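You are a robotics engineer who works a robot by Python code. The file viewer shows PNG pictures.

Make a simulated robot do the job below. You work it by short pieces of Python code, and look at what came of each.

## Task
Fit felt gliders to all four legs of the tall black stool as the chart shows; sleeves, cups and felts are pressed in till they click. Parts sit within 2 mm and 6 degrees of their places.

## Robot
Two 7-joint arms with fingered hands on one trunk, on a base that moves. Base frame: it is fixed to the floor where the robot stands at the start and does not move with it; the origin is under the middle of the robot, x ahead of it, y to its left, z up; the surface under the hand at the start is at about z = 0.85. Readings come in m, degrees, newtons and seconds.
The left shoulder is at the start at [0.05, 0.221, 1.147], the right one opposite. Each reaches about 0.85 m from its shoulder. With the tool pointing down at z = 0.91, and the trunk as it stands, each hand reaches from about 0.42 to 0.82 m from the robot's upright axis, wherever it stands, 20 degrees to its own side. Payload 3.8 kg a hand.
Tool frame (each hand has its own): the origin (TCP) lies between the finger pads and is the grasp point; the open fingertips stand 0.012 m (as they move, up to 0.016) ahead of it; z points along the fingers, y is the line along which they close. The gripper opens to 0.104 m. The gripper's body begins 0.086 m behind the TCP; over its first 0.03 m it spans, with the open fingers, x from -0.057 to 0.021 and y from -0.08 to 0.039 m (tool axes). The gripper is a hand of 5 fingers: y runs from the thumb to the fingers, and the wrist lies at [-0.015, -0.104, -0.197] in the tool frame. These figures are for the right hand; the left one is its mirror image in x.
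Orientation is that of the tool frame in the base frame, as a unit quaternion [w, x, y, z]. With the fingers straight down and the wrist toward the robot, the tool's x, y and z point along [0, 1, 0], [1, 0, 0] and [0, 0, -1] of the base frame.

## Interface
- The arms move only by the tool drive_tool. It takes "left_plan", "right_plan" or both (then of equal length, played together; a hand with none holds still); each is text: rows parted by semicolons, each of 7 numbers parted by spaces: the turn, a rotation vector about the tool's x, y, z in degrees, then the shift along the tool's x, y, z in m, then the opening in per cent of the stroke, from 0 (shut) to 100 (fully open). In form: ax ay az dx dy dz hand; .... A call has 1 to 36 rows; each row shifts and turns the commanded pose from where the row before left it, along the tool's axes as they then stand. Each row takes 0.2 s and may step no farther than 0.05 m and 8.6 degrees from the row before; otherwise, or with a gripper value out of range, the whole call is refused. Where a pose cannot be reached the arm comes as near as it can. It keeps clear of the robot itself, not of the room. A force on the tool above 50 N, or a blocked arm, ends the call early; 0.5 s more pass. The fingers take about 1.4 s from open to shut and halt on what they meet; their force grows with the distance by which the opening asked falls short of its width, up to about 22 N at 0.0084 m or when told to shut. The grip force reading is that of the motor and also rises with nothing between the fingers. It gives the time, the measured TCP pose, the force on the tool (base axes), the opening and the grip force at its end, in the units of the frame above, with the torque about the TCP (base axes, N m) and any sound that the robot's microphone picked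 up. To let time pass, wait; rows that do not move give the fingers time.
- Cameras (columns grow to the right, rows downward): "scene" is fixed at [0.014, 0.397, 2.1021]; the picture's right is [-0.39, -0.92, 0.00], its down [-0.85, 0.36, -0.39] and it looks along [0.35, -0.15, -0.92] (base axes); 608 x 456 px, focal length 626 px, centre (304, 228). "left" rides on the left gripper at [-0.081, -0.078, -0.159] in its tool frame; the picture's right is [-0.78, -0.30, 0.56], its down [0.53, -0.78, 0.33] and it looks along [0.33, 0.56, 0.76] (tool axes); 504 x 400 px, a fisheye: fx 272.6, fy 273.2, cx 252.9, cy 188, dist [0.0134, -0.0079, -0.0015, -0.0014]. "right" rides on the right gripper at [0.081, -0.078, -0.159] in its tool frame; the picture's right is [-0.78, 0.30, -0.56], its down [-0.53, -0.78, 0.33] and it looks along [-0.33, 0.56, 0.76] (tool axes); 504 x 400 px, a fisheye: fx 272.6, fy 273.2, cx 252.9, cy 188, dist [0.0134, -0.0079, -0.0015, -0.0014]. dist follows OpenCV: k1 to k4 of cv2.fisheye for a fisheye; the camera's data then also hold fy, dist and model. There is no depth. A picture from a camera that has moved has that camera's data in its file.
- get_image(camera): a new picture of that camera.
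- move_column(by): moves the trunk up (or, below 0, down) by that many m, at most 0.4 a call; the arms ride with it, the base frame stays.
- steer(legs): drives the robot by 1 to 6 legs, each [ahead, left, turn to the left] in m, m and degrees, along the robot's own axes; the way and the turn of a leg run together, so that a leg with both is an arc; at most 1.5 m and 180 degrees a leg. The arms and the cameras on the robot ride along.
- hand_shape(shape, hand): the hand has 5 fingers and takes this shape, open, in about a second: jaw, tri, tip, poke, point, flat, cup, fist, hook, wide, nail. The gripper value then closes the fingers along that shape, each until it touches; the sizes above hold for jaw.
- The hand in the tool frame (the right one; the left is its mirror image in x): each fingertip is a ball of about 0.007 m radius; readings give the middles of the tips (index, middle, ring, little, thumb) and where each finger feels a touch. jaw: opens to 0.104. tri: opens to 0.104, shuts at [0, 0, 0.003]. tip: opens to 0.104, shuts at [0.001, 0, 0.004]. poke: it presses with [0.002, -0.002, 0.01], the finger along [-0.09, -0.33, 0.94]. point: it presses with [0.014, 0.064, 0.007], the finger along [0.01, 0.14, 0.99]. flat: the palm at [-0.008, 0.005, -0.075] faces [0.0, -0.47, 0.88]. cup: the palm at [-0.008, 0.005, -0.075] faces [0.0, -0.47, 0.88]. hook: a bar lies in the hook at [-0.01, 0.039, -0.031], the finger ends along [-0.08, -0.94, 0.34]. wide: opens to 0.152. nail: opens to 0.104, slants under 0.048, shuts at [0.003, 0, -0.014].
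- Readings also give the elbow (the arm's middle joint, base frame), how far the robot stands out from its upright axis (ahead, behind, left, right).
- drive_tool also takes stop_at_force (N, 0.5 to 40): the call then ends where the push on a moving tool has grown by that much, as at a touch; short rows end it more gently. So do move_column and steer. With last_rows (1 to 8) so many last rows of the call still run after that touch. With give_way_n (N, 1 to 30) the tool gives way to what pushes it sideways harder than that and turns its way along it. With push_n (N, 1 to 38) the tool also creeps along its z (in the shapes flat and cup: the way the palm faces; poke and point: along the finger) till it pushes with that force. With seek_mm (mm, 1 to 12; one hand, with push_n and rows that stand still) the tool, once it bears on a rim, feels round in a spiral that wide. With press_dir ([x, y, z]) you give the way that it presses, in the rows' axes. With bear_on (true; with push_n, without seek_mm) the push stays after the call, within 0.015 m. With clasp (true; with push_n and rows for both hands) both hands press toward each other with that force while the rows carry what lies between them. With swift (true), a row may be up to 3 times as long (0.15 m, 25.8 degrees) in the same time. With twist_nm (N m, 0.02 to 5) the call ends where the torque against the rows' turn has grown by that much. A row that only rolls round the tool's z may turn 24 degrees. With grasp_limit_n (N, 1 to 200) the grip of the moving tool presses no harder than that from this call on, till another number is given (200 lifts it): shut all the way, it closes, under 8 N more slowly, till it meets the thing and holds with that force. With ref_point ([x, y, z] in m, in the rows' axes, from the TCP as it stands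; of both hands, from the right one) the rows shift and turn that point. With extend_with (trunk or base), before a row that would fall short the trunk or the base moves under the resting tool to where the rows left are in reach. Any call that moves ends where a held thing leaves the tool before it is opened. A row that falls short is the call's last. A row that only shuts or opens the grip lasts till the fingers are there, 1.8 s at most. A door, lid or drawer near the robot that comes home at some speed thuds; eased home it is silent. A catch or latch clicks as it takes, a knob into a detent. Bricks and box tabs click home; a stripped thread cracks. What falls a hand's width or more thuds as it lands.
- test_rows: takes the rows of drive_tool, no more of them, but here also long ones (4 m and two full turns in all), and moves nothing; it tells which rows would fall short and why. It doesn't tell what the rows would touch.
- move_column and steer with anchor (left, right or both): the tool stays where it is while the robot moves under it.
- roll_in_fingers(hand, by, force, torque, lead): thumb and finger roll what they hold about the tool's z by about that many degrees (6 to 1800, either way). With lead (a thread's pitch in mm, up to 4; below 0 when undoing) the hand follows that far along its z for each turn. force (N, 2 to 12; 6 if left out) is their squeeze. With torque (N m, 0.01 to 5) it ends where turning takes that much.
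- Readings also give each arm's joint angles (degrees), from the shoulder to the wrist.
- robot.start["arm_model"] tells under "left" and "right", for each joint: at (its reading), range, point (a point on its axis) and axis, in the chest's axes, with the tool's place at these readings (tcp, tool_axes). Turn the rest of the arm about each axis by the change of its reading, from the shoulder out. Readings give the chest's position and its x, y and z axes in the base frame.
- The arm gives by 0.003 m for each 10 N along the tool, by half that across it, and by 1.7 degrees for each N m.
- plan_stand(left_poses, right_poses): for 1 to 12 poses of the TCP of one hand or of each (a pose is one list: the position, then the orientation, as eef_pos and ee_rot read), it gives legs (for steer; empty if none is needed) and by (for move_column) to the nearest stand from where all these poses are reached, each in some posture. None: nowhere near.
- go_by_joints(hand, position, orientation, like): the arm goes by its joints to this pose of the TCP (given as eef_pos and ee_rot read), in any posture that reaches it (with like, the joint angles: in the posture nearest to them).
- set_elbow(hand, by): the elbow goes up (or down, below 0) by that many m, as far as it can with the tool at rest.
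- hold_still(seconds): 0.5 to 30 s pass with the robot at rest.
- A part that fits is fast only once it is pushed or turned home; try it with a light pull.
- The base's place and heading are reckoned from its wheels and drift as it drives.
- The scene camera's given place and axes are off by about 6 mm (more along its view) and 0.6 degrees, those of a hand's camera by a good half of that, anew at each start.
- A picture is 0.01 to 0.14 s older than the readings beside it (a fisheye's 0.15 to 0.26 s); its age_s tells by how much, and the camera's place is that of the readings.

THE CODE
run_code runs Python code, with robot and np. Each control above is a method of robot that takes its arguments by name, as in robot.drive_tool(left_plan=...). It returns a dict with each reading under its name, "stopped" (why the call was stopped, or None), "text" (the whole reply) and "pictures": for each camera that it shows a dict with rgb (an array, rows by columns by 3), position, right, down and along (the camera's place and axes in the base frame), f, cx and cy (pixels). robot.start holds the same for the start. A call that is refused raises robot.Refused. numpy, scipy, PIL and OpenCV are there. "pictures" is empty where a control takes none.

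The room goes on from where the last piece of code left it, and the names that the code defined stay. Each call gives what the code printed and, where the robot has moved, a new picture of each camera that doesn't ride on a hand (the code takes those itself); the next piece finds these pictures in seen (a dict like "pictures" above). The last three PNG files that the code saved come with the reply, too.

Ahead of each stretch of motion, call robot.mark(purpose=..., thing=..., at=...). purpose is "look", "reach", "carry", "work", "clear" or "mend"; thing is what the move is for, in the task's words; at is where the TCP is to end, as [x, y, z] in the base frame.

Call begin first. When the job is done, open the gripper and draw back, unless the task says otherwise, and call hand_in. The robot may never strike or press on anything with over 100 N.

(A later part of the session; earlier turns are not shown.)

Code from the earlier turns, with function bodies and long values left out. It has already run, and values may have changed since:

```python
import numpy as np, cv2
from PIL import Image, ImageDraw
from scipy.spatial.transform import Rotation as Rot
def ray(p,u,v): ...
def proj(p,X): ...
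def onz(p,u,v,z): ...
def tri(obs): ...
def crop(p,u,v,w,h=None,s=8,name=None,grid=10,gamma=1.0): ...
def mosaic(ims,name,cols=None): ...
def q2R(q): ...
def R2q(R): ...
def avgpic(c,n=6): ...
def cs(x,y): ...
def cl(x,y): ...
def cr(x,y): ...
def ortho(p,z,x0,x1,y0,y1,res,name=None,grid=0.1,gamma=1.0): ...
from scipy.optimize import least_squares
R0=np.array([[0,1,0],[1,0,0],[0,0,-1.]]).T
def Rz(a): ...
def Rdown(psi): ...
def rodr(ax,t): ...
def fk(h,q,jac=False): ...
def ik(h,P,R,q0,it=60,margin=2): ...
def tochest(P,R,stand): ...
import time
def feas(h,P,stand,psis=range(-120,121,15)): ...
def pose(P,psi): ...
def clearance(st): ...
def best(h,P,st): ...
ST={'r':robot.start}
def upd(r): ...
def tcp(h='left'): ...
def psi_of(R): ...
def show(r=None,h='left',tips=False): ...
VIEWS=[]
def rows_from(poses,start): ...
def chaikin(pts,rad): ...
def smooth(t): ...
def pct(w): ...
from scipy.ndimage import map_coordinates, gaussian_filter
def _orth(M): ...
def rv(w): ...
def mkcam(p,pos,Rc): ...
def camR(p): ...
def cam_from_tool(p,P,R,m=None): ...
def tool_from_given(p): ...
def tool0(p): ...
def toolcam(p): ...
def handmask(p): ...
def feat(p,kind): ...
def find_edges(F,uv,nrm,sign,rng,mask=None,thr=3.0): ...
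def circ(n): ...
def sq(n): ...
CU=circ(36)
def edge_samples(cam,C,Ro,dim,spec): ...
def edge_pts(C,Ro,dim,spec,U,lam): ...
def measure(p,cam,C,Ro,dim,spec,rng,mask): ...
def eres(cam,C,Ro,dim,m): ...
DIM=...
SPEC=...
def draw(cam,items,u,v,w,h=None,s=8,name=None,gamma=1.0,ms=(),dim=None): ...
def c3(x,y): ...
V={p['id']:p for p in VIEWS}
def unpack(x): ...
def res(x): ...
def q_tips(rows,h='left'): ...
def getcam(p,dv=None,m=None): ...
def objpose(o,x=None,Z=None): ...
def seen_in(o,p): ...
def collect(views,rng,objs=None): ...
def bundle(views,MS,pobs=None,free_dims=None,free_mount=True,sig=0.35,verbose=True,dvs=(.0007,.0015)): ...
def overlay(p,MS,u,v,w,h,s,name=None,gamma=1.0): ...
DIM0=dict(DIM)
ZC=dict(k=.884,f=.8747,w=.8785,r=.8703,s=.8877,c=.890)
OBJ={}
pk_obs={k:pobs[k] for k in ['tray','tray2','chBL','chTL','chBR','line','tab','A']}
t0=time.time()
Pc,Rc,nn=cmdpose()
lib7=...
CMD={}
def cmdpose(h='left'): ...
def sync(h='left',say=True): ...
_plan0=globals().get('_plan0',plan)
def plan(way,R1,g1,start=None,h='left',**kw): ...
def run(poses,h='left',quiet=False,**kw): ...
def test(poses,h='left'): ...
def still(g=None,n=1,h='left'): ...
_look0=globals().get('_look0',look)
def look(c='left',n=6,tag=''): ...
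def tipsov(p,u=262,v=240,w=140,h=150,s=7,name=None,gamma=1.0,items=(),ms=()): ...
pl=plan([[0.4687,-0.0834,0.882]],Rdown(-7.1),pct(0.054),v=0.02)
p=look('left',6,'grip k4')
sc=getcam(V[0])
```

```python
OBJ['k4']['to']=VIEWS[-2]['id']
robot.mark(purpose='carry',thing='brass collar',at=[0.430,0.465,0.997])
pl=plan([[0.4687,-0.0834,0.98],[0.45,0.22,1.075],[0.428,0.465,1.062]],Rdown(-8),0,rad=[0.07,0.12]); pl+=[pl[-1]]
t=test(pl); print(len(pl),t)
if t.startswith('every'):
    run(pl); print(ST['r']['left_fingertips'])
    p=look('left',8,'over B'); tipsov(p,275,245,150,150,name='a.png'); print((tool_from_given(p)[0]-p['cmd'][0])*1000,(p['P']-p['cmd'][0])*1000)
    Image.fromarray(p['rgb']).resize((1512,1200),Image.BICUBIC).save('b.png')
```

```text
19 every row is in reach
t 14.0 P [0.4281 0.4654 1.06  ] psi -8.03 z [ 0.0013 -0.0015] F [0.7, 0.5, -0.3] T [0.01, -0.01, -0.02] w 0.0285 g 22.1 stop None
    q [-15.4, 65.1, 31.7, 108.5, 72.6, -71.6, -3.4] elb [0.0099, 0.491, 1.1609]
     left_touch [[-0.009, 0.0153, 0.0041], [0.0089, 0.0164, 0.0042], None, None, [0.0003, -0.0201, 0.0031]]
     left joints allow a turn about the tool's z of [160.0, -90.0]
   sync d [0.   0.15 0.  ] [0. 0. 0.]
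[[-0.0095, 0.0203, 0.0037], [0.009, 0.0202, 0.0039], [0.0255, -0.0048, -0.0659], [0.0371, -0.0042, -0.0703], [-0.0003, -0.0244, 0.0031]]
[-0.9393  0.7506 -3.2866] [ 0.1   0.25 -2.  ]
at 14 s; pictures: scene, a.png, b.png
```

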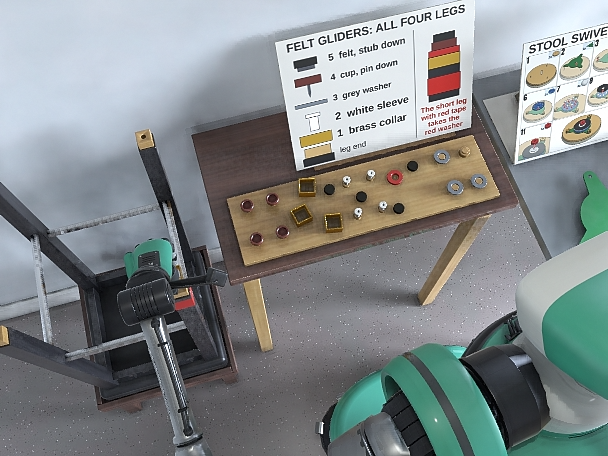

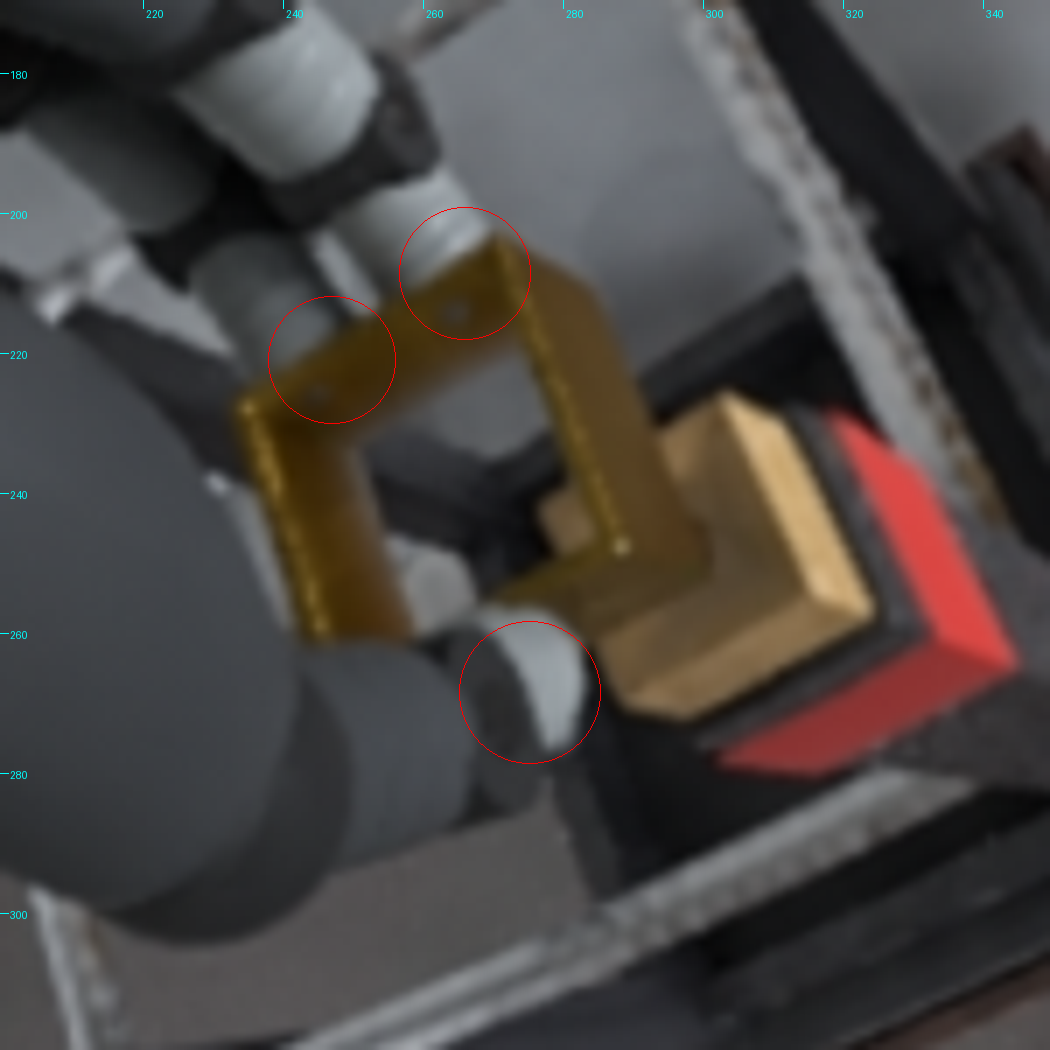

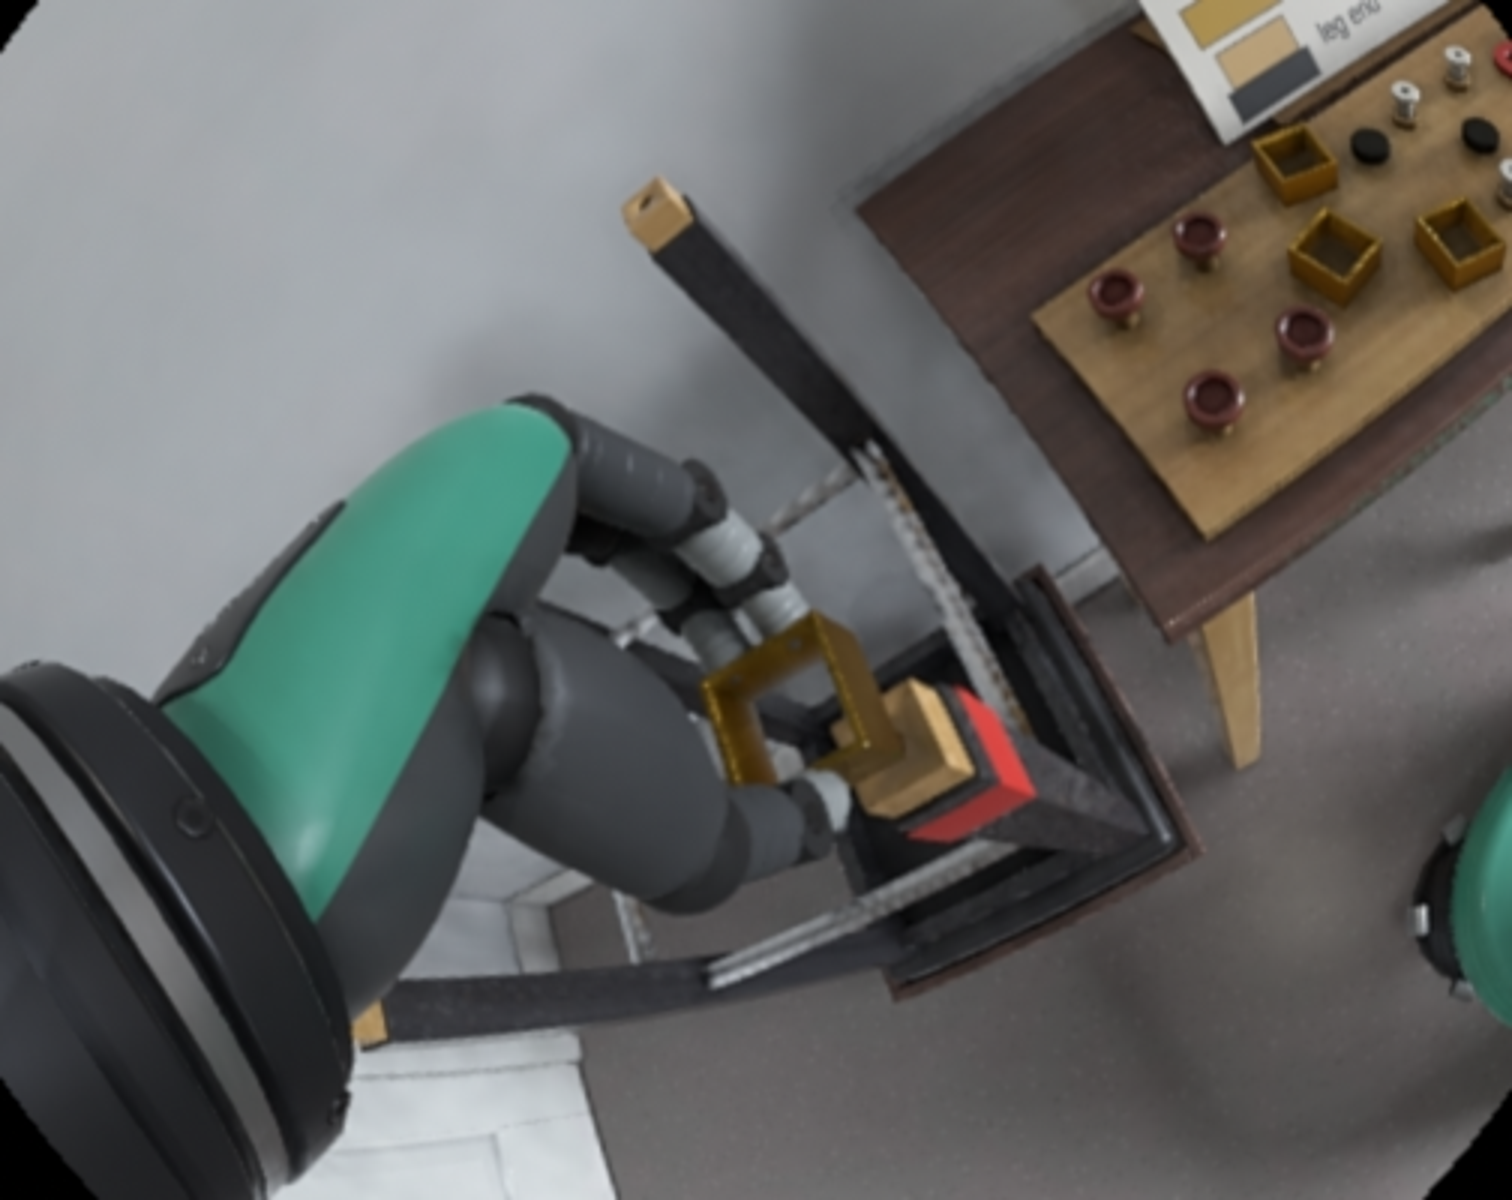

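```python
lib8=r'''
def find_ridge(F,uv,nrm,rng,mask=None,thr=1.5,sg=1):
    t=np.arange(-rng-3,rng+3.01,0.25); tg=np.stack([-nrm[:,1],nrm[:,0]],1); pr=0
    for o in (-1.5,-.75,0,.75,1.5):
        q=uv[:,None,:]+t[None,:,None]*nrm[:,None,:]+o*tg[:,None,:]
        pr=pr+map_coordinates(F,[q[...,1],q[...,0]],order=1,mode='nearest')/5
    g=-sg*gaussian_filter(pr,(0,3.6),order=(0,2))*16
    wt=np.exp(-0.5*(t/rng)**2); pk=(g[:,1:-1]>=g[:,:-2])&(g[:,1:-1]>=g[:,2:])&(np.abs(t[1:-1])<=rng)
    sc=np.where(pk,g[:,1:-1]*wt[1:-1],-1); k=sc.argmax(1)+1; i=np.arange(len(uv))
    a,b,c=g[i,k-1],g[i,k],g[i,k+1]; off=t[k]+0.25*0.5*(a-c)/np.minimum(a-2*b+c,-1e-9)
    ok=(sc.max(1)>0)&(b>thr)&(uv[:,0]>3)&(uv[:,1]>3)&(uv[:,0]<F.shape[1]-4)&(uv[:,1]<F.shape[0]-4)
    if mask is not None:
        ii=np.clip(uv.round().astype(int),0,[F.shape[1]-1,F.shape[0]-1]); ok&=mask[ii[:,1],ii[:,0]]==0
    return off,ok,b
_fe0=globals().get('_fe0',find_edges)
def find_edges(F,uv,nrm,sign,rng,mask=None,thr=3.0):
    if sign==2: return find_ridge(F,uv,nrm,rng,mask)
    return _fe0(F,uv,nrm,sign,rng,mask,thr)
def fingermask(p,far=True):
    """hand outline; with far False the two far fingers (behind a held part) are left out"""
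    m=np.zeros(p['rgb'].shape[:2],np.uint8)
    poly=np.array([(0,650),(160,680),(330,490),(520,385),(700,440),(640,560),(600,580),(655,650),(722,745),(738,785),(790,780),(780,900),(700,930),(490,840),(365,1020),(360,1110),(280,1200),(0,1200)])/3.
    cv2.fillPoly(m,[poly.round().astype(np.int32)],1)
    uv=proj(toolcam(p),p['tips'])+TIPOFF
    L=[(4,(245,282),13)]+([(0,(235,168),10),(1,(212,186),10)] if far else [])
    for k,b,rad in L: cv2.line(m,b,tuple(int(x) for x in uv[k].round()),1,2*rad)
    return m
TIPOFF=np.array([-3,-3.])
def fit_obj(p,cam,C,Ro,specs,free,mask,prior=None,rngs=(4,2.5,1.5),dim=None,fd=(),sig=0.3):
    """free: indices into (x,y,z,rx,ry,rz); prior: sigmas about the start"""
    dim=dict(dim or DIM); x=np.zeros(6+len(fd)); fr=list(free)+list(range(6,6+len(fd))); d0=dict(dim)
    pr=np.r_[np.array(prior if prior is not None else [.02]*3+[.3]*3,float),[.002]*len(fd)]
    def st(x): return C+x[:3],rv(x[3:6])@Ro,{**d0,**{k:d0[k]+x[6+j] for j,k in enumerate(fd)}}
    for rng in rngs:
        Cx,Rx,dm=st(x); ms=[m for m in (measure(p,cam,Cx,Rx,dm,sp,rng,mask) for sp in specs) if m]
        if not ms: return None
        def f(y):
            xx=x.copy(); xx[fr]=y; Cx,Rx,dm=st(xx)
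            return np.r_[np.concatenate([eres(cam,Cx,Rx,dm,m) for m in ms])/sig,2*xx[fr]/pr[fr]]
        def rho(z):
            n=len(z)-len(fr); out=np.array([np.log1p(z),1/(1+z),-1/(1+z)**2]); out[:,n:]=[z[n:],np.ones(len(fr)),np.zeros(len(fr))]; return out
        so=least_squares(f,x[fr],loss=rho,x_scale=np.minimum(pr[fr],np.r_[[.001]*3,[.03]*3,[.001]*len(fd)][fr])); x[fr]=so.x
    Cx,Rx,dm=st(x); r=f(x[fr])[:-len(fr)]*sig
    return dict(C=Cx,R=Rx,dim=dm,ms=ms,med=float(np.median(np.abs(r))),n=len(r),x=x)
def objmask(cam,C,Ro,half,h,shape='s',grow=2):
    m=np.zeros(cam['rgb'].shape[:2],np.uint8)
    U=np.array([[1,1,0],[1,-1,0],[-1,-1,0],[-1,1,0.]]) if shape=='s' else CU[0]
    uv=proj(cam,C+np.r_[U*half,U*half-[0,0,h]]@Ro.T); cv2.fillConvexPoly(m,cv2.convexHull(uv.round().astype(np.int32)),1)
    return cv2.dilate(m,np.ones((2*grow+1,2*grow+1),np.uint8))
'''
open('lib8.py','w').write(lib8); exec(lib8)
V={p['id']:p for p in VIEWS}; print([(p['id'],p['cam'],p['tag']) for p in VIEWS])
DIM.update(km=.0163,kh=.018,ka=.0176,ki=.0157,th=.017); DIM0.update(km=.0163,kh=.018,ki=.0157,th=.017,z0=0.0); DIM['z0']=0.
SPEC['k']=[('s','km',None,None,'yellow',2,'all'),('s','ka',None,'kh','brass',1,'nearbot'),('s','ka',None,'kh','brass',1,'vert')]
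SPEC['t']=[('s','ta',None,'th','light',1,'sil'),('c','tr',None,None,'dark',1,'all')]
_feat0=feat
def feat(p,kind):
    if kind=='yellow': a=p['rgb'].astype(float); return (a[...,0]+a[...,1])/2-0.3*a[...,2]
    return _feat0(p,kind)
ZC['k']=.8835; ZC['tB']=.997; ZC['t']=1.001
OBJ['A']=dict(k='t',z='t',x=np.array([.7585,.425,np.radians(-7.5)])); OBJ['B']=dict(k='t',z='tB',x=np.array([.4305,.4657,np.radians(-7.5)]),skip=(1,2,3,4,6,7,8))
pB=VIEWS[-1]; camB=getcam(pB); P_,R_=pB['T0']
KIN=[('s','km',None,None,'yellow',2,'all'),('s','ka',None,'kh','warm',1,'nearbot'),('s','ka',None,'kh','warm',1,'vert')]
ims=[]
for p in (V[8],pB):
    tc=toolcam(p); Rk=R0.T@Rz(0)
    f=fit_obj(p,tc,np.array([0,-.001,-.002]),Rk,SPEC['k'] if p is V[8] else KIN,range(6),fingermask(p,False),prior=[.005,.005,.002,.05,.05,.1],fd=('km','ka','kh'))
    print(f['C']*1000,np.degrees(f['x'][3:6]),{k:f['dim'][k] for k in ('km','ka','kh')},f['med'],f['n'])
    ims.append(draw(tc,[(f['C'],f['R'],KIN)],270,240,100,100,8,ms=f['ms'],dim=f['dim'],gamma=.7))
mosaic(ims,'a.png')
pB['mask']=handmask(pB)|objmask(tc,f['C'],f['R'],.018,.019)
vs=[V[i] for i in (0,1,2,3,4,6,9)]
pk_obs['tray']=pk_obs['tray']+[(9,*c3(1032,318))]; pk_obs['tab']=pk_obs['tab']+[(9,*c3(857,208))]; pk_obs['chBL']=pk_obs['chBL']+[(9,*c3(1225,143))]; pk_obs['A']=pk_obs['A']+[(9,*c3(646,201))]
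for rng in (4,2.5,1.5):
    MS=collect(vs,rng); bundle(vs,MS,pk_obs,verbose=rng<2)
for k in 'AB': print(k,OBJ[k]['x'][:2],np.degrees(OBJ[k]['x'][2]))
print([(m['v'],m['o'],len(m['U'])) for m in MS if m['o'] in 'AB'])
for p in vs[1:]: print(p['id'],p['dv'][:3]*1000,np.degrees(p['dv'][3:]))
mosaic([overlay(pB,MS,300,250,70,70,10),overlay(V[0],MS,178,288,35,35,20)],'b.png'); overlay(pB,MS,420,90,170,150,7,'c.png')
```

```text
[(0, 'scene', 'start'), (1, 'left', 'start'), (2, 'right', 'start'), (3, 'left', 'raised'), (4, 'right', 'raised'), (5, 'scene', 'raised'), (6, 'left', 'pre k4'), (7, 'left', 'at k4'), (8, 'left', 'grip k4'), (9, 'left', 'over B')]
[ 0.0808  0.5532 -2.3869] [0.623  1.1302 1.1617] {'km': np.float64(0.016706328045540522), 'ka': np.float64(0.018324673040409308), 'kh': np.float64(0.019081256397863303)} 0.25366654075122486 33
[-0.0634  0.1294 -2.2346] [ 0.1736 -0.2945 -0.4024] {'km': np.float64(0.01686769833042879), 'ka': np.float64(0.017850462993086975), 'kh': np.float64(0.018527851519824296)} 0.10640498379282187 26
left [ 3.17 -0.71 -1.82] [-0.178 -0.198 -0.151] sd [1.95 1.96 2.03] [0.105 0.076 0.101]
right [-2.24 -0.25  2.62] [0.027 0.091 0.17 ] sd [1.98 2.01 2.03] [0.151 0.111 0.117]
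scene [ 0.73 -2.96  4.22] [-0.26  -0.08  -0.243] sd [3.23 3.38 2.85] [0.129 0.143 0.103]
median px 0.143 4844
{'k': np.float64(0.8847), 'f': np.float64(0.8758), 'w': np.float64(0.8792), 'r': np.float64(0.8713), 's': np.float64(0.8883), 'c': np.float64(0.891), 'tB': np.float64(1.0006), 't': np.float64(1.0025)}
{'ka': np.float64(18.2), 'kb': 15.0, 'kh': np.float64(18.93), 'fr': np.float64(11.9), 'fh': np.float64(6.22), 'wr': np.float64(17.44), 'wi': 8.8, 'wh': np.float64(0.53), 'rh': np.float64(5.18), 'sr': np.float64(8.18), 'sh': np.float64(3.0), 'si': np.float64(2.19), 'cr': np.float64(10.12), 'ch': np.float64(8.0), 'ci': np.float64(9.89), 'ta': np.float64(15.1), 'th': np.float64(19.97), 'tr': np.float64(4.66), 'km': np.float64(16.81), 'ki': 15.7, 'z0': 0.0}
A [0.7565 0.4246] -6.84488335386435
B [0.4285 0.4652] -6.87039887290095
[(0, 'A', 30), (0, 'A', 36), (0, 'B', 36), (0, 'B', 36), (3, 'A', 20), (3, 'A', 36), (9, 'A', 20), (9, 'A', 36), (9, 'B', 24)]
1 [-0.1691 -0.0079 -0.1608] [-0.0409 -0.0252 -0.0138]
2 [-0.1094 -0.6897 -0.5692] [-0.0198 -0.0001 -0.0001]
3 [-0.0138 -0.2457  0.2507] [-0.0127 -0.0221  0.0848]
4 [0.0953 0.5687 0.4254] [ 0.0275 -0.0017 -0.0077]
6 [0.0598 0.342  0.1524] [0.0237 0.0322 0.0257]
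9 [ 0.1313  0.0616 -0.1416] [ 0.0123  0.0003 -0.0914]
at 14 s; pictures: a.png, b.png, c.png
```

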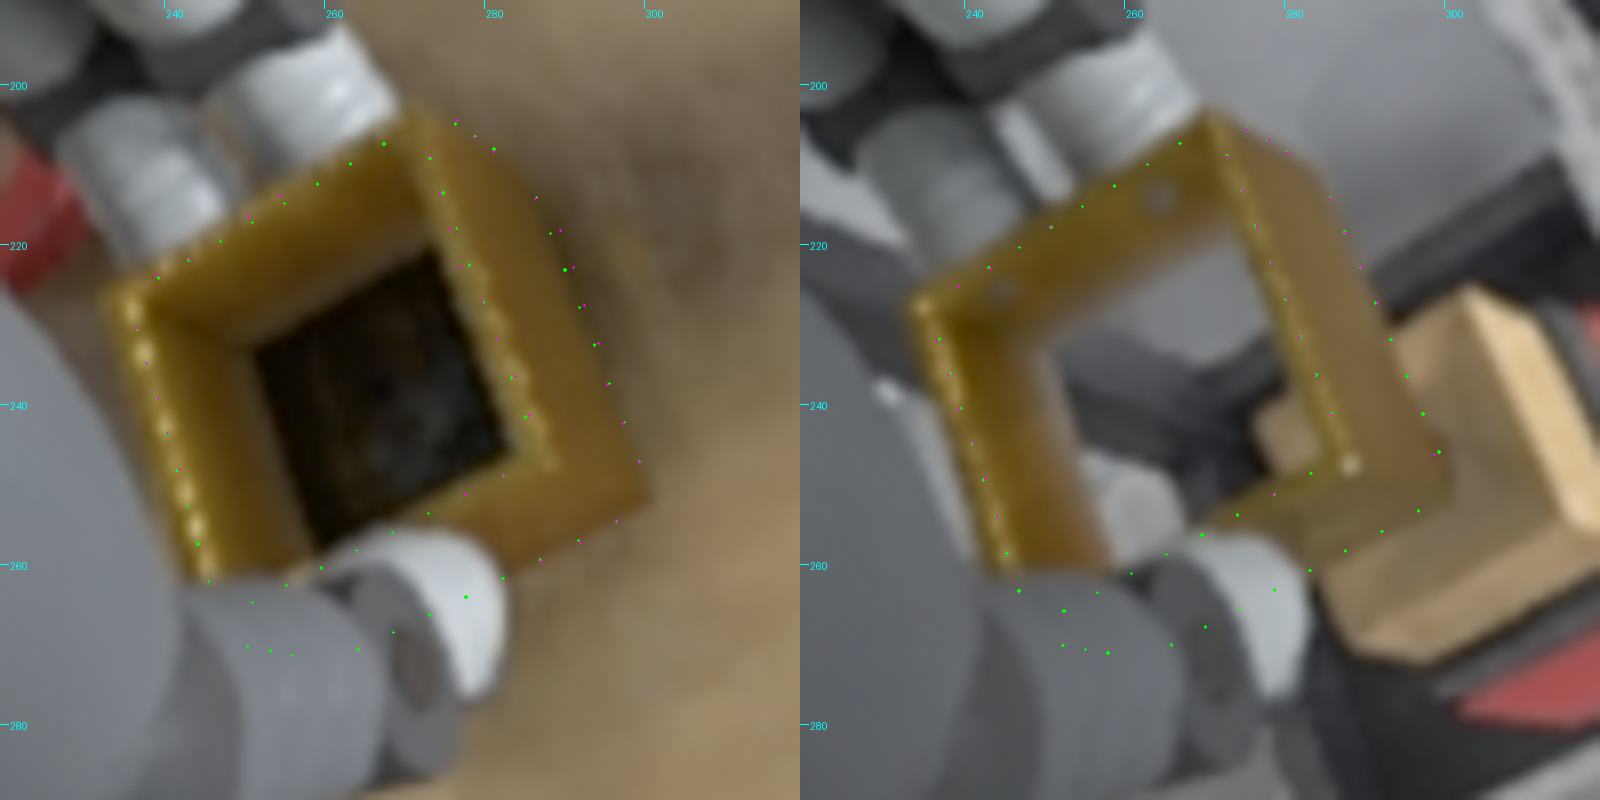

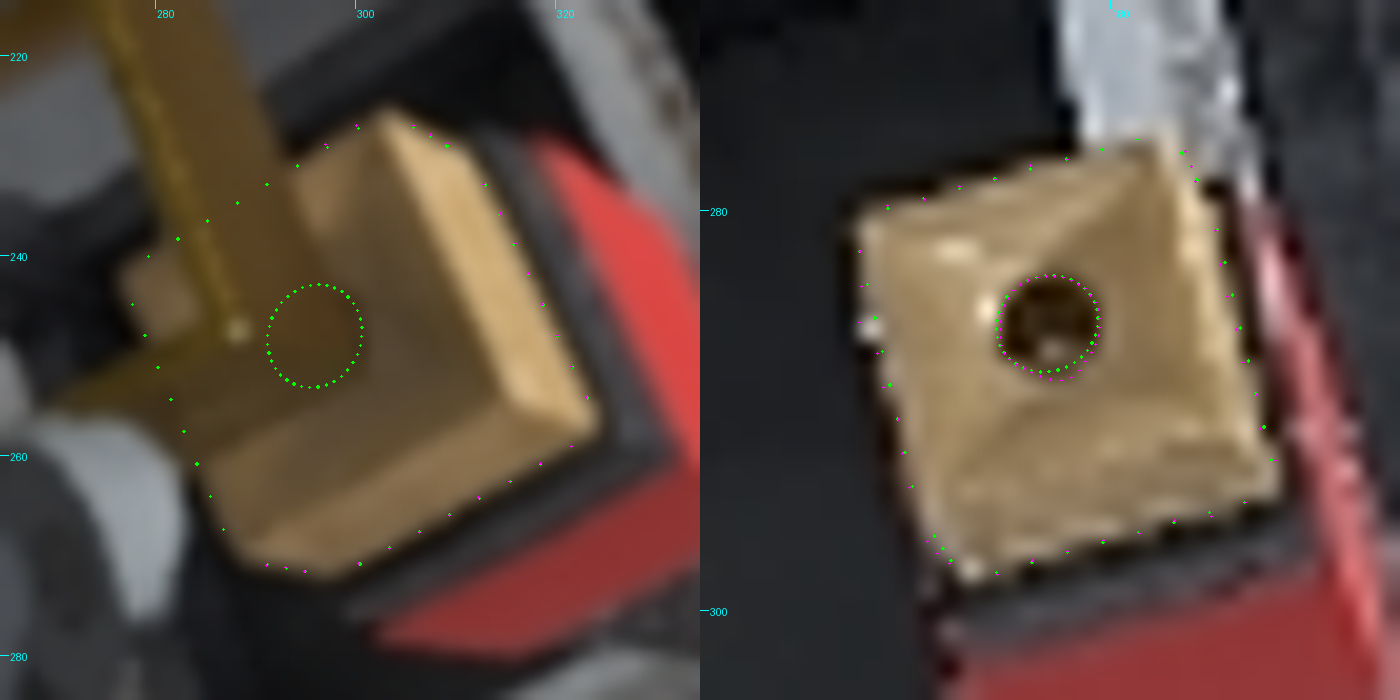

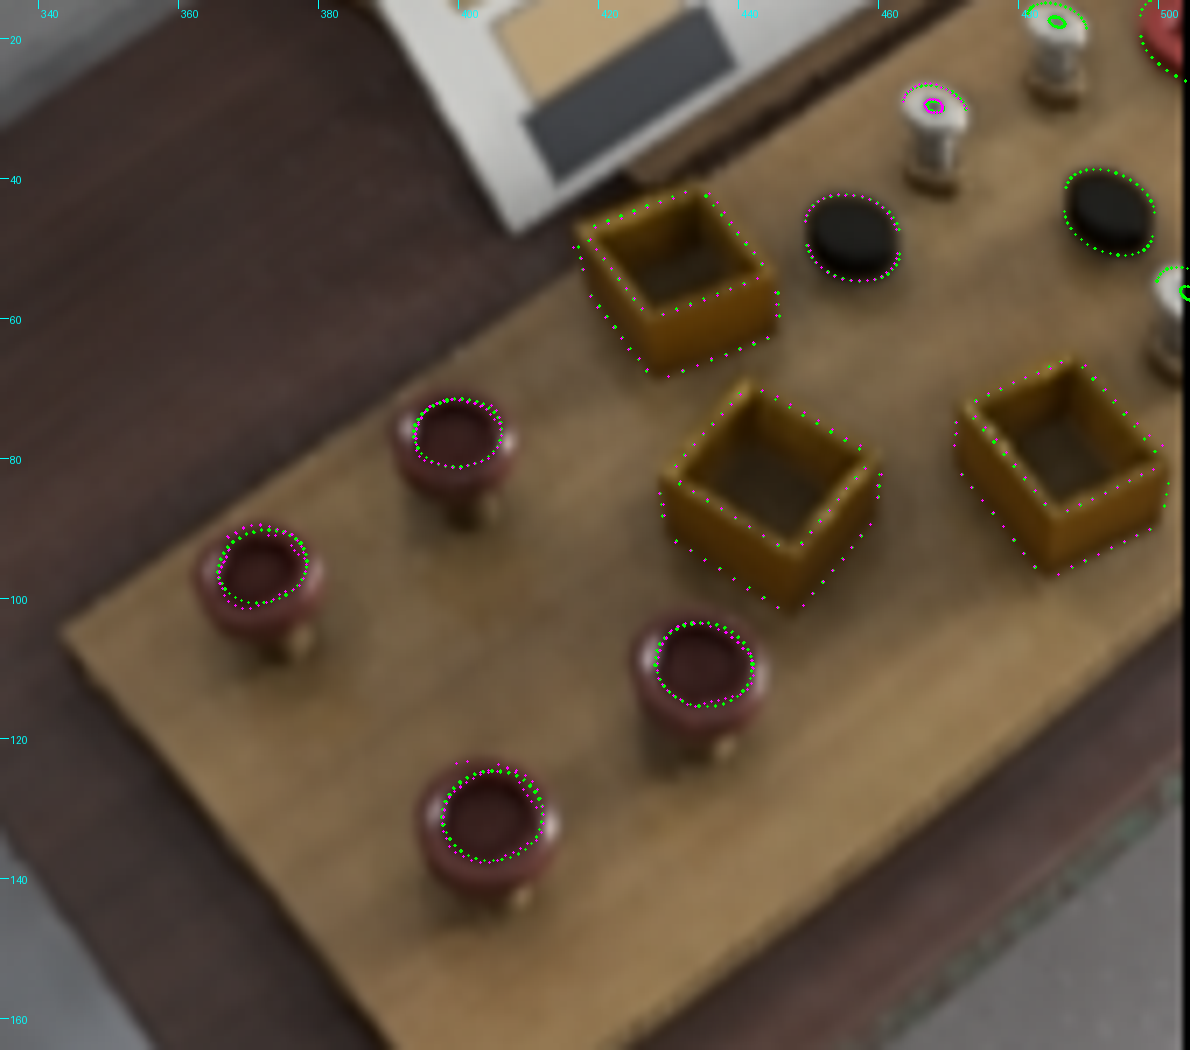

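```python
DIM['cr']=.0142; SPEC['c']=[('c','cr',None,'ch','red',1,'far'),('c','ci',None,None,'dark',1,'all')]
def viewtool(p):
    P,R=p['T0']; dv=p.get('dv',np.zeros(6)); return P+dv[:3],rv(dv[3:])@R
fk_=fit_obj(pB,toolcam(pB),np.array([0,0,-.0022]),R0.T,KIN,range(6),fingermask(pB,False),prior=[.005,.005,.001,.02,.02,.1])
Pv,Rv=viewtool(pB); Cw=Pv+Rv@fk_['C']; Rw=Rv@fk_['R']; CB,RB=objpose(OBJ['B'])
dyaw=np.degrees(OBJ['B']['x'][2]-np.arctan2(Rw[1,0],Rw[0,0])); print('collar',Cw,Rw[:,2],'dyaw',dyaw,'d',(CB-Cw)*1000)
Pc,Rc=CMD['left']; d=CB-Cw
tgt=Pc+[d[0],d[1],d[2]+0.019+0.006]
pl=plan([tgt],Rz(dyaw)@Rc,0,v=0.016); pl+=[pl[-1]]; print(tgt,len(pl))
run(pl)
p=look('left',8,'near B'); cam=getcam(p); tc=toolcam(p)
f=fit_obj(p,tc,fk_['C'],fk_['R'],KIN,range(6),fingermask(p,False),prior=[.005,.005,.001,.02,.02,.1])
p['mask']=handmask(p)|objmask(tc,f['C'],f['R'],.018,.019,grow=1)
g=fit_obj(p,cam,CB,RB,SPEC['t'][:1],(0,1),p['mask'],prior=[.002]*6,rngs=(2.5,1.5))
Pv,Rv=viewtool(p); Cw=Pv+Rv@f['C']; print(f['C']*1000,g['C'],g['n'],g['med'],'d',(g['C']-Cw)*1000)
print((tool_from_given(p)[0]-p['cmd'][0])*1000,(p['P']-p['cmd'][0])*1000)
draw(cam,[(Cw,Rv@f['R'],KIN),(g['C'],g['R'],SPEC['t'][:1])],280,245,110,110,9,'a.png',gamma=.8,ms=g['ms'])
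```

```text
collar [0.4272 0.4657 1.0611] [ 0.0009 -0.0123  0.9999] dyaw 0.7563673727259531 d [  1.3363  -0.4949 -60.5123]
[0.4293 0.4647 1.0265] 5
t 15.3 P [0.4296 0.4637 1.0266] psi -7.06 z [-0.0013  0.0015] F [0.0, -0.1, -0.3] T [0.01, -0.04, -0.02] w 0.0284 g 21.7 stop None
    q [-16.5, 62.9, 28.6, 108.1, 69.3, -67.8, -3.2] elb [0.0051, 0.4879, 1.1502]
     left_touch [[-0.0082, 0.0159, 0.004], [0.009, 0.0157, 0.004], None, None, [0.0, -0.0198, 0.0022]]
     left joints allow a turn about the tool's z of [160.0, -100.0]
   sync d [ 0.01 -0.16 -0.49] [ 0.    0.   -0.02]
[-0.0769 -0.664  -1.7852] [0.4283 0.4645 1.0006] 17 0.08858046914741946 d [  0.2697  -0.0686 -26.494 ]
[-1.4842  1.022  -1.9443] [ 0.25 -0.8   0.6 ]
at 15 s; pictures: scene, a.png
```

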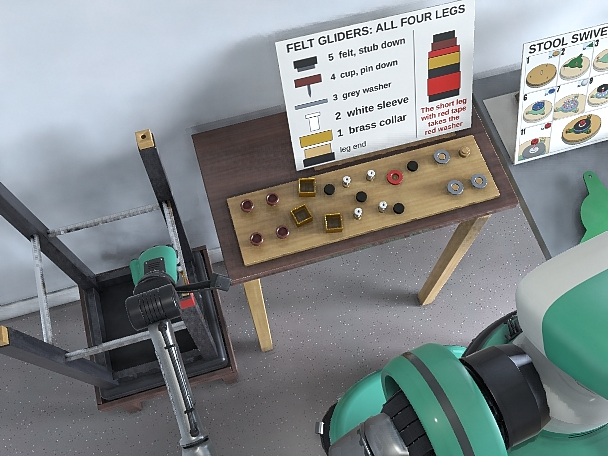

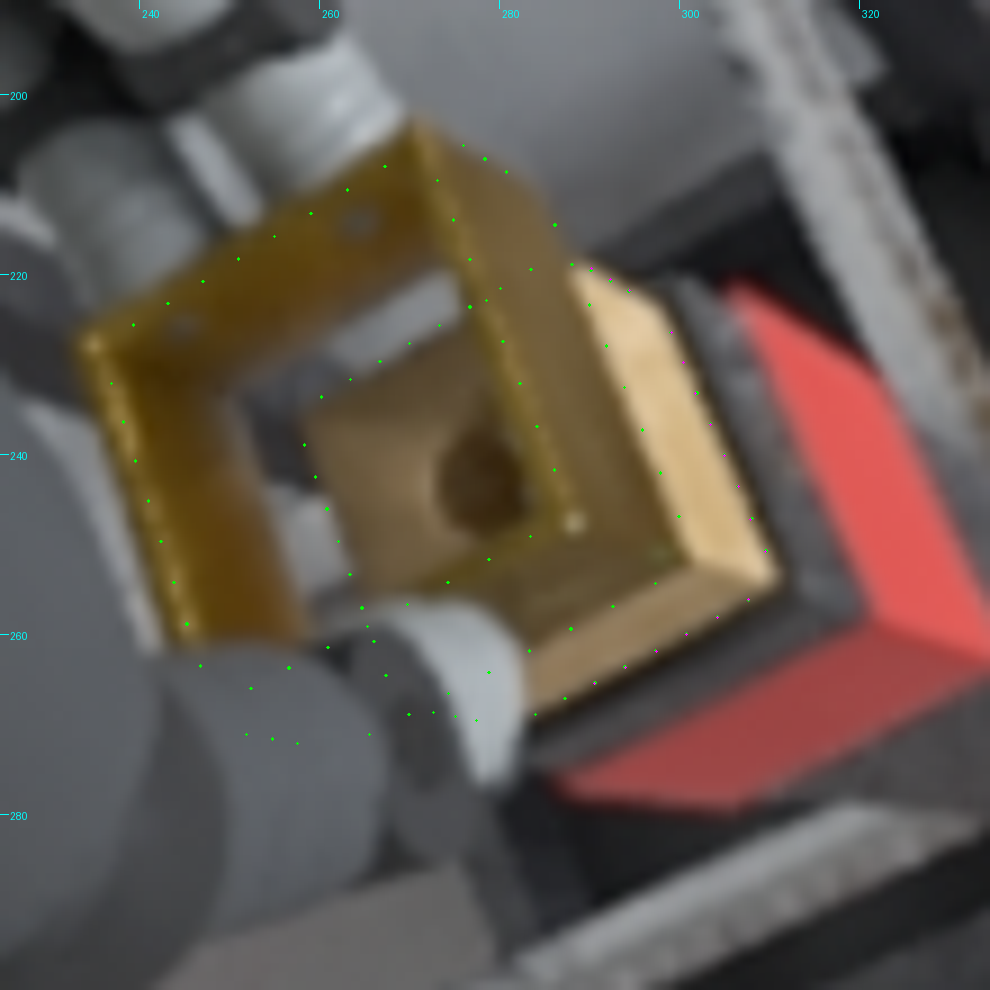

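```python
lib9=r'''
def cmdpose(h='left'):
    g=ST.get('g_'+h,100); z=lambda s:q_tips(s+' %.1f'%g,h)
    a=z('0 0 0 0 0 0'); ex=(z('0 0 0 0.6 0 0')-a).mean(0)/0.6; ey=(z('0 0 0 0 0.6 0')-a).mean(0)/0.6
    R=_orth(np.array([ex,ey,np.cross(ex,ey)]).T); P=a.mean(0)
    for w,d in (('0 0 180',[.00025,.0005,.00075]),('180 0 0',[.0005,.00075,.00025]),('0 180 0',[.00075,.00025,.0005])):
        P=P+z(w+' %.5f %.5f %.5f'%tuple(d)).mean(0)-R@np.array(d)
    return P/4,R
def run(poses,h='left',quiet=False,**kw):
    r=upd(robot.drive_tool(**{h+'_plan':rows_from(poses,CMD[h])},**kw)); ST['g_'+h]=poses[-1][2]
    CMD[h]=(poses[-1][0].copy(),poses[-1][1].copy())
    if not quiet: show(h=h)
    if r['stopped'] or set(kw)&{'push_n','give_way_n','seek_mm'} or np.linalg.norm(np.array(r[h+'_eef_pos'])-CMD[h][0])>0.004: sync(h,say=not quiet); print('   cmd',CMD[h][0])
    return r
def down(dz,step,g=None,dxy=(0,0),h='left'):
    P,R=CMD[h]; n=max(1,int(np.ceil(abs(dz)/step))); g=ST['g_'+h] if g is None else g
    return [(P+[dxy[0]*min(1,i/1.),dxy[1]*min(1,i/1.),-dz*i/n],R,g) for i in range(1,n+1)]
'''
open('lib9.py','w').write(lib9); exec(lib9)
CMD['left']=pl[-1][:2]
robot.mark(purpose='work',thing='brass collar',at=[0.4295,0.4646,0.999])
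run(down(0.031,0.004,dxy=(0.0002,0)),stop_at_force=5)
p=look('left',8,'on B'); cam=getcam(p); tc=toolcam(p)
f=fit_obj(p,tc,f['C'],f['R'],KIN,range(6),fingermask(p,False),prior=[.005,.005,.001,.02,.02,.1]); Pv,Rv=viewtool(p); Cw=Pv+Rv@f['C']; print(f['C']*1000,Cw)
draw(cam,[(CB,RB,SPEC['t'])],275,240,110,110,9,'a.png',gamma=.7)
```

```text
t 16.9 P [0.4313 0.4645 1.0144] psi -7.06 z [0.0015 0.0013] F [2.8, 0.9, -1.3] T [0.0, -0.03, 0.09] w 0.028 g 22.1 stop stopped in row 5 (left hand): the force on the tool changed by as much as was asked; the commanded pose now lies on the row's line, as far along as the tool got
    q [-17.3, 63.0, 27.5, 107.5, 69.0, -65.7, -3.4] elb [0.0037, 0.4856, 1.1507]
     left_touch [[-0.0081, 0.0155, 0.0035], [0.0088, 0.0158, 0.0034], None, None, [-0.0003, -0.0201, 0.0028]]
     left joints allow a turn about the tool's z of [160.0, -100.0]
     stopped in row 5 (left hand) the force on the tool changed by as much as was asked; the commanded pose now lies on the row's line, as far along as the tool got
   sync d [ 0.04 -0.23 20.39] [-0.09  0.01 -0.01]
   cmd [0.4296 0.4644 1.0159]
[ 0.0973 -0.3265 -1.5445] [0.4304 0.4651 1.0152]
at 17 s; pictures: scene, a.png
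```

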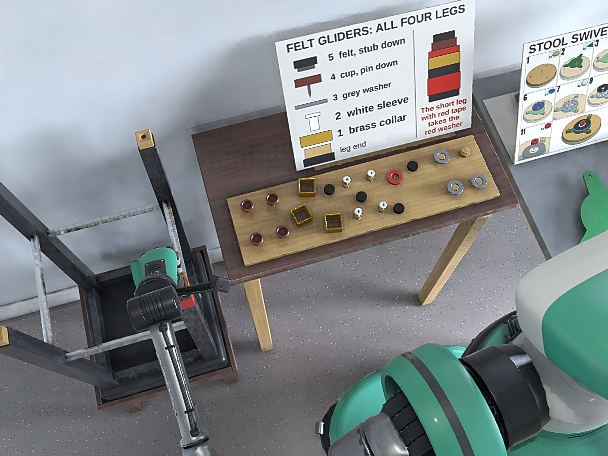

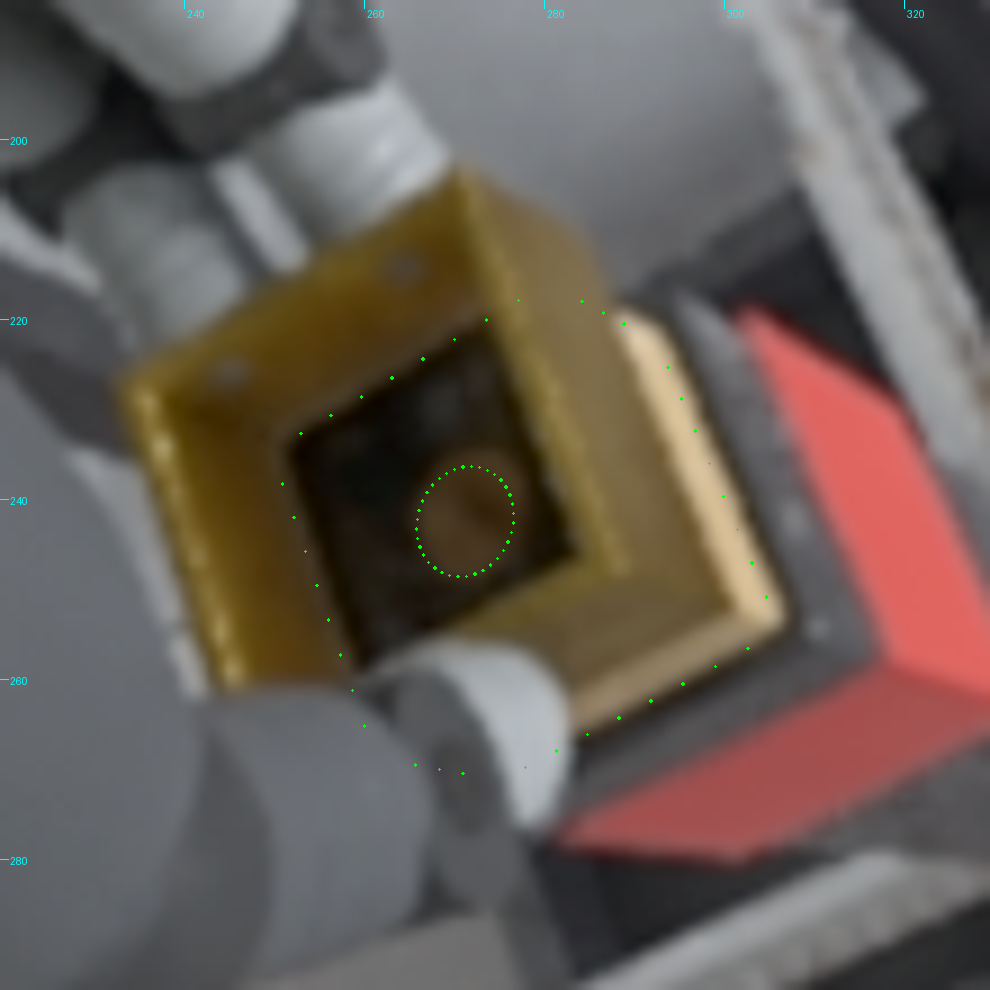

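```python
run(down(0.021,0.004,dxy=(0.0012,0.0002)),stop_at_force=9)
p=look('left',8,'on B'); cam=getcam(p); tc=toolcam(p)
f=fit_obj(p,tc,f['C'],f['R'],KIN,range(6),fingermask(p,False),prior=[.005,.005,.001,.02,.02,.1]); Pv,Rv=viewtool(p); Cw=Pv+Rv@f['C']; print(f['C']*1000,Cw)
print((tool_from_given(p)[0]-p['cmd'][0])*1000,(p['P']-p['cmd'][0])*1000)
draw(cam,[(CB,RB,SPEC['t'])],275,240,110,110,9,'a.png',gamma=.7)
```

```text
t 18.4 P [0.4305 0.4641 0.9955] psi -7.06 z [0.0015 0.0013] F [0.2, 0.1, 1.7] T [-0.02, -0.04, 0.03] w 0.0274 g 21.6 stop None
    q [-17.3, 62.0, 25.2, 106.4, 67.8, -63.4, -4.2] elb [0.0033, 0.4843, 1.1457]
     left_touch [[-0.0085, 0.0153, 0.003], [0.0091, 0.0155, 0.0036], None, None, [0.0, -0.0199, 0.0033]]
     left joints allow a turn about the tool's z of [160.0, -170.0]
[ 0.1587 -0.6085 -1.6374] [0.4293 0.4652 0.9967]
[-1.443   1.1374 -0.2065] [-0.2807 -0.5259  0.6244]
at 18 s; pictures: scene, a.png
```

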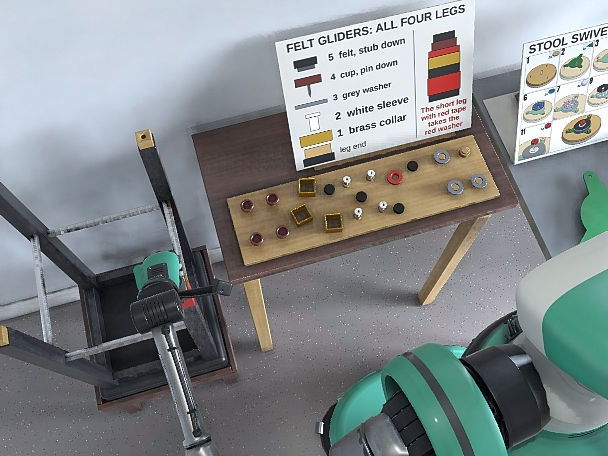

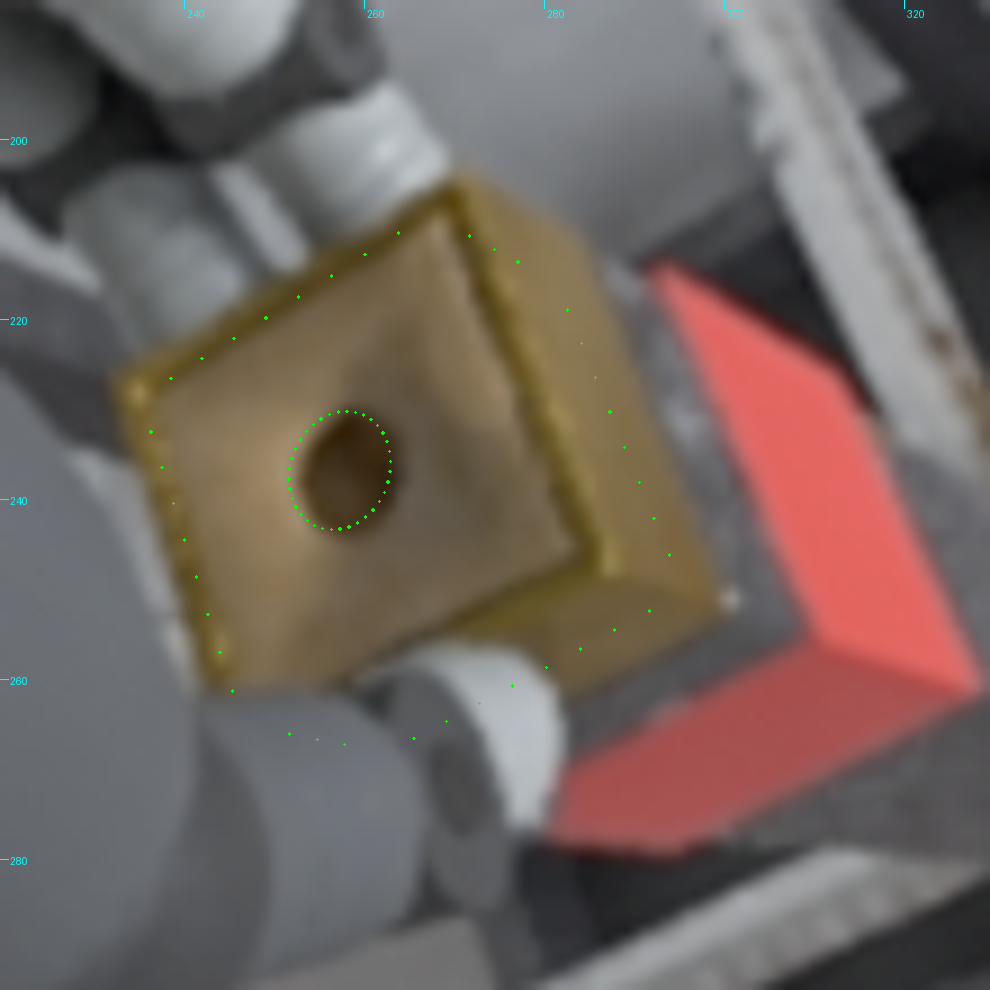

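```python
run(down(0.003,0.0015),stop_at_force=4)
p=look('left',4,'seated B'); print((tool_from_given(p)[0]-p['cmd'][0])*1000,(p['P']-p['cmd'][0])*1000)
PBk=CMD['left'][0].copy()
robot.mark(purpose='clear',thing='brass collar',at=[PBk[0],PBk[1],1.06])
run(still(pct(0.048)),quiet=True); show(tips=True)
p=look('left',6,'released B'); tipsov(p,275,240,110,110,9,'a.png',gamma=.7)
```

```text
t 19.6 P [0.4305 0.4641 0.9955] psi -7.06 z [0.0015 0.0013] F [0.2, 0.9, 1.9] T [0.0, -0.01, 0.0] w 0.0272 g 22.0 stop stopped in row 2 (left hand): the force on the tool changed by as much as was asked; the commanded pose now lies on the row's line, as far along as the tool got
    q [-17.3, 61.9, 25.2, 106.4, 67.8, -63.4, -4.2] elb [0.0054, 0.4843, 1.1451]
     left_touch [[-0.0085, 0.0164, 0.0041], [0.0088, 0.0161, 0.0043], None, None, [0.0002, -0.0202, 0.0027]]
     left joints allow a turn about the tool's z of [160.0, -170.0]
     stopped in row 2 (left hand) the force on the tool changed by as much as was asked; the commanded pose now lies on the row's line, as far along as the tool got
   sync d [-0.05  0.1   3.25] [ 0.09 -0.01 -0.01]
   cmd [0.4307 0.4647 0.9951]
[-1.3777  0.9236 -0.5539] [-0.2306 -0.6254  0.375 ]
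t 21.3 P [0.4315 0.4654 0.9938] psi -7.06 z [-0.0013  0.0015] F [-0.2, 0.2, 0.1] T [0.01, -0.01, 0.01] w 0.0475 g 0.1 stop None
    q [-17.3, 61.9, 25.1, 106.4, 67.8, -63.4, -4.2] elb [0.0037, 0.4856, 1.1453]
     left_mean force [0.1, 0.19, 0.51]
     right_mean force [0.02, 0.01, 0.03]
     left joints allow a turn about the tool's z of [160.0, -170.0]
    tips [[-0.0082, 0.031, 0.0043], [0.0096, 0.031, 0.0043], [0.0246, -0.0082, -0.0572], [0.036, -0.0087, -0.0626], [-0.0001, -0.0325, 0.0029]]
at 21 s; pictures: scene, a.png
```

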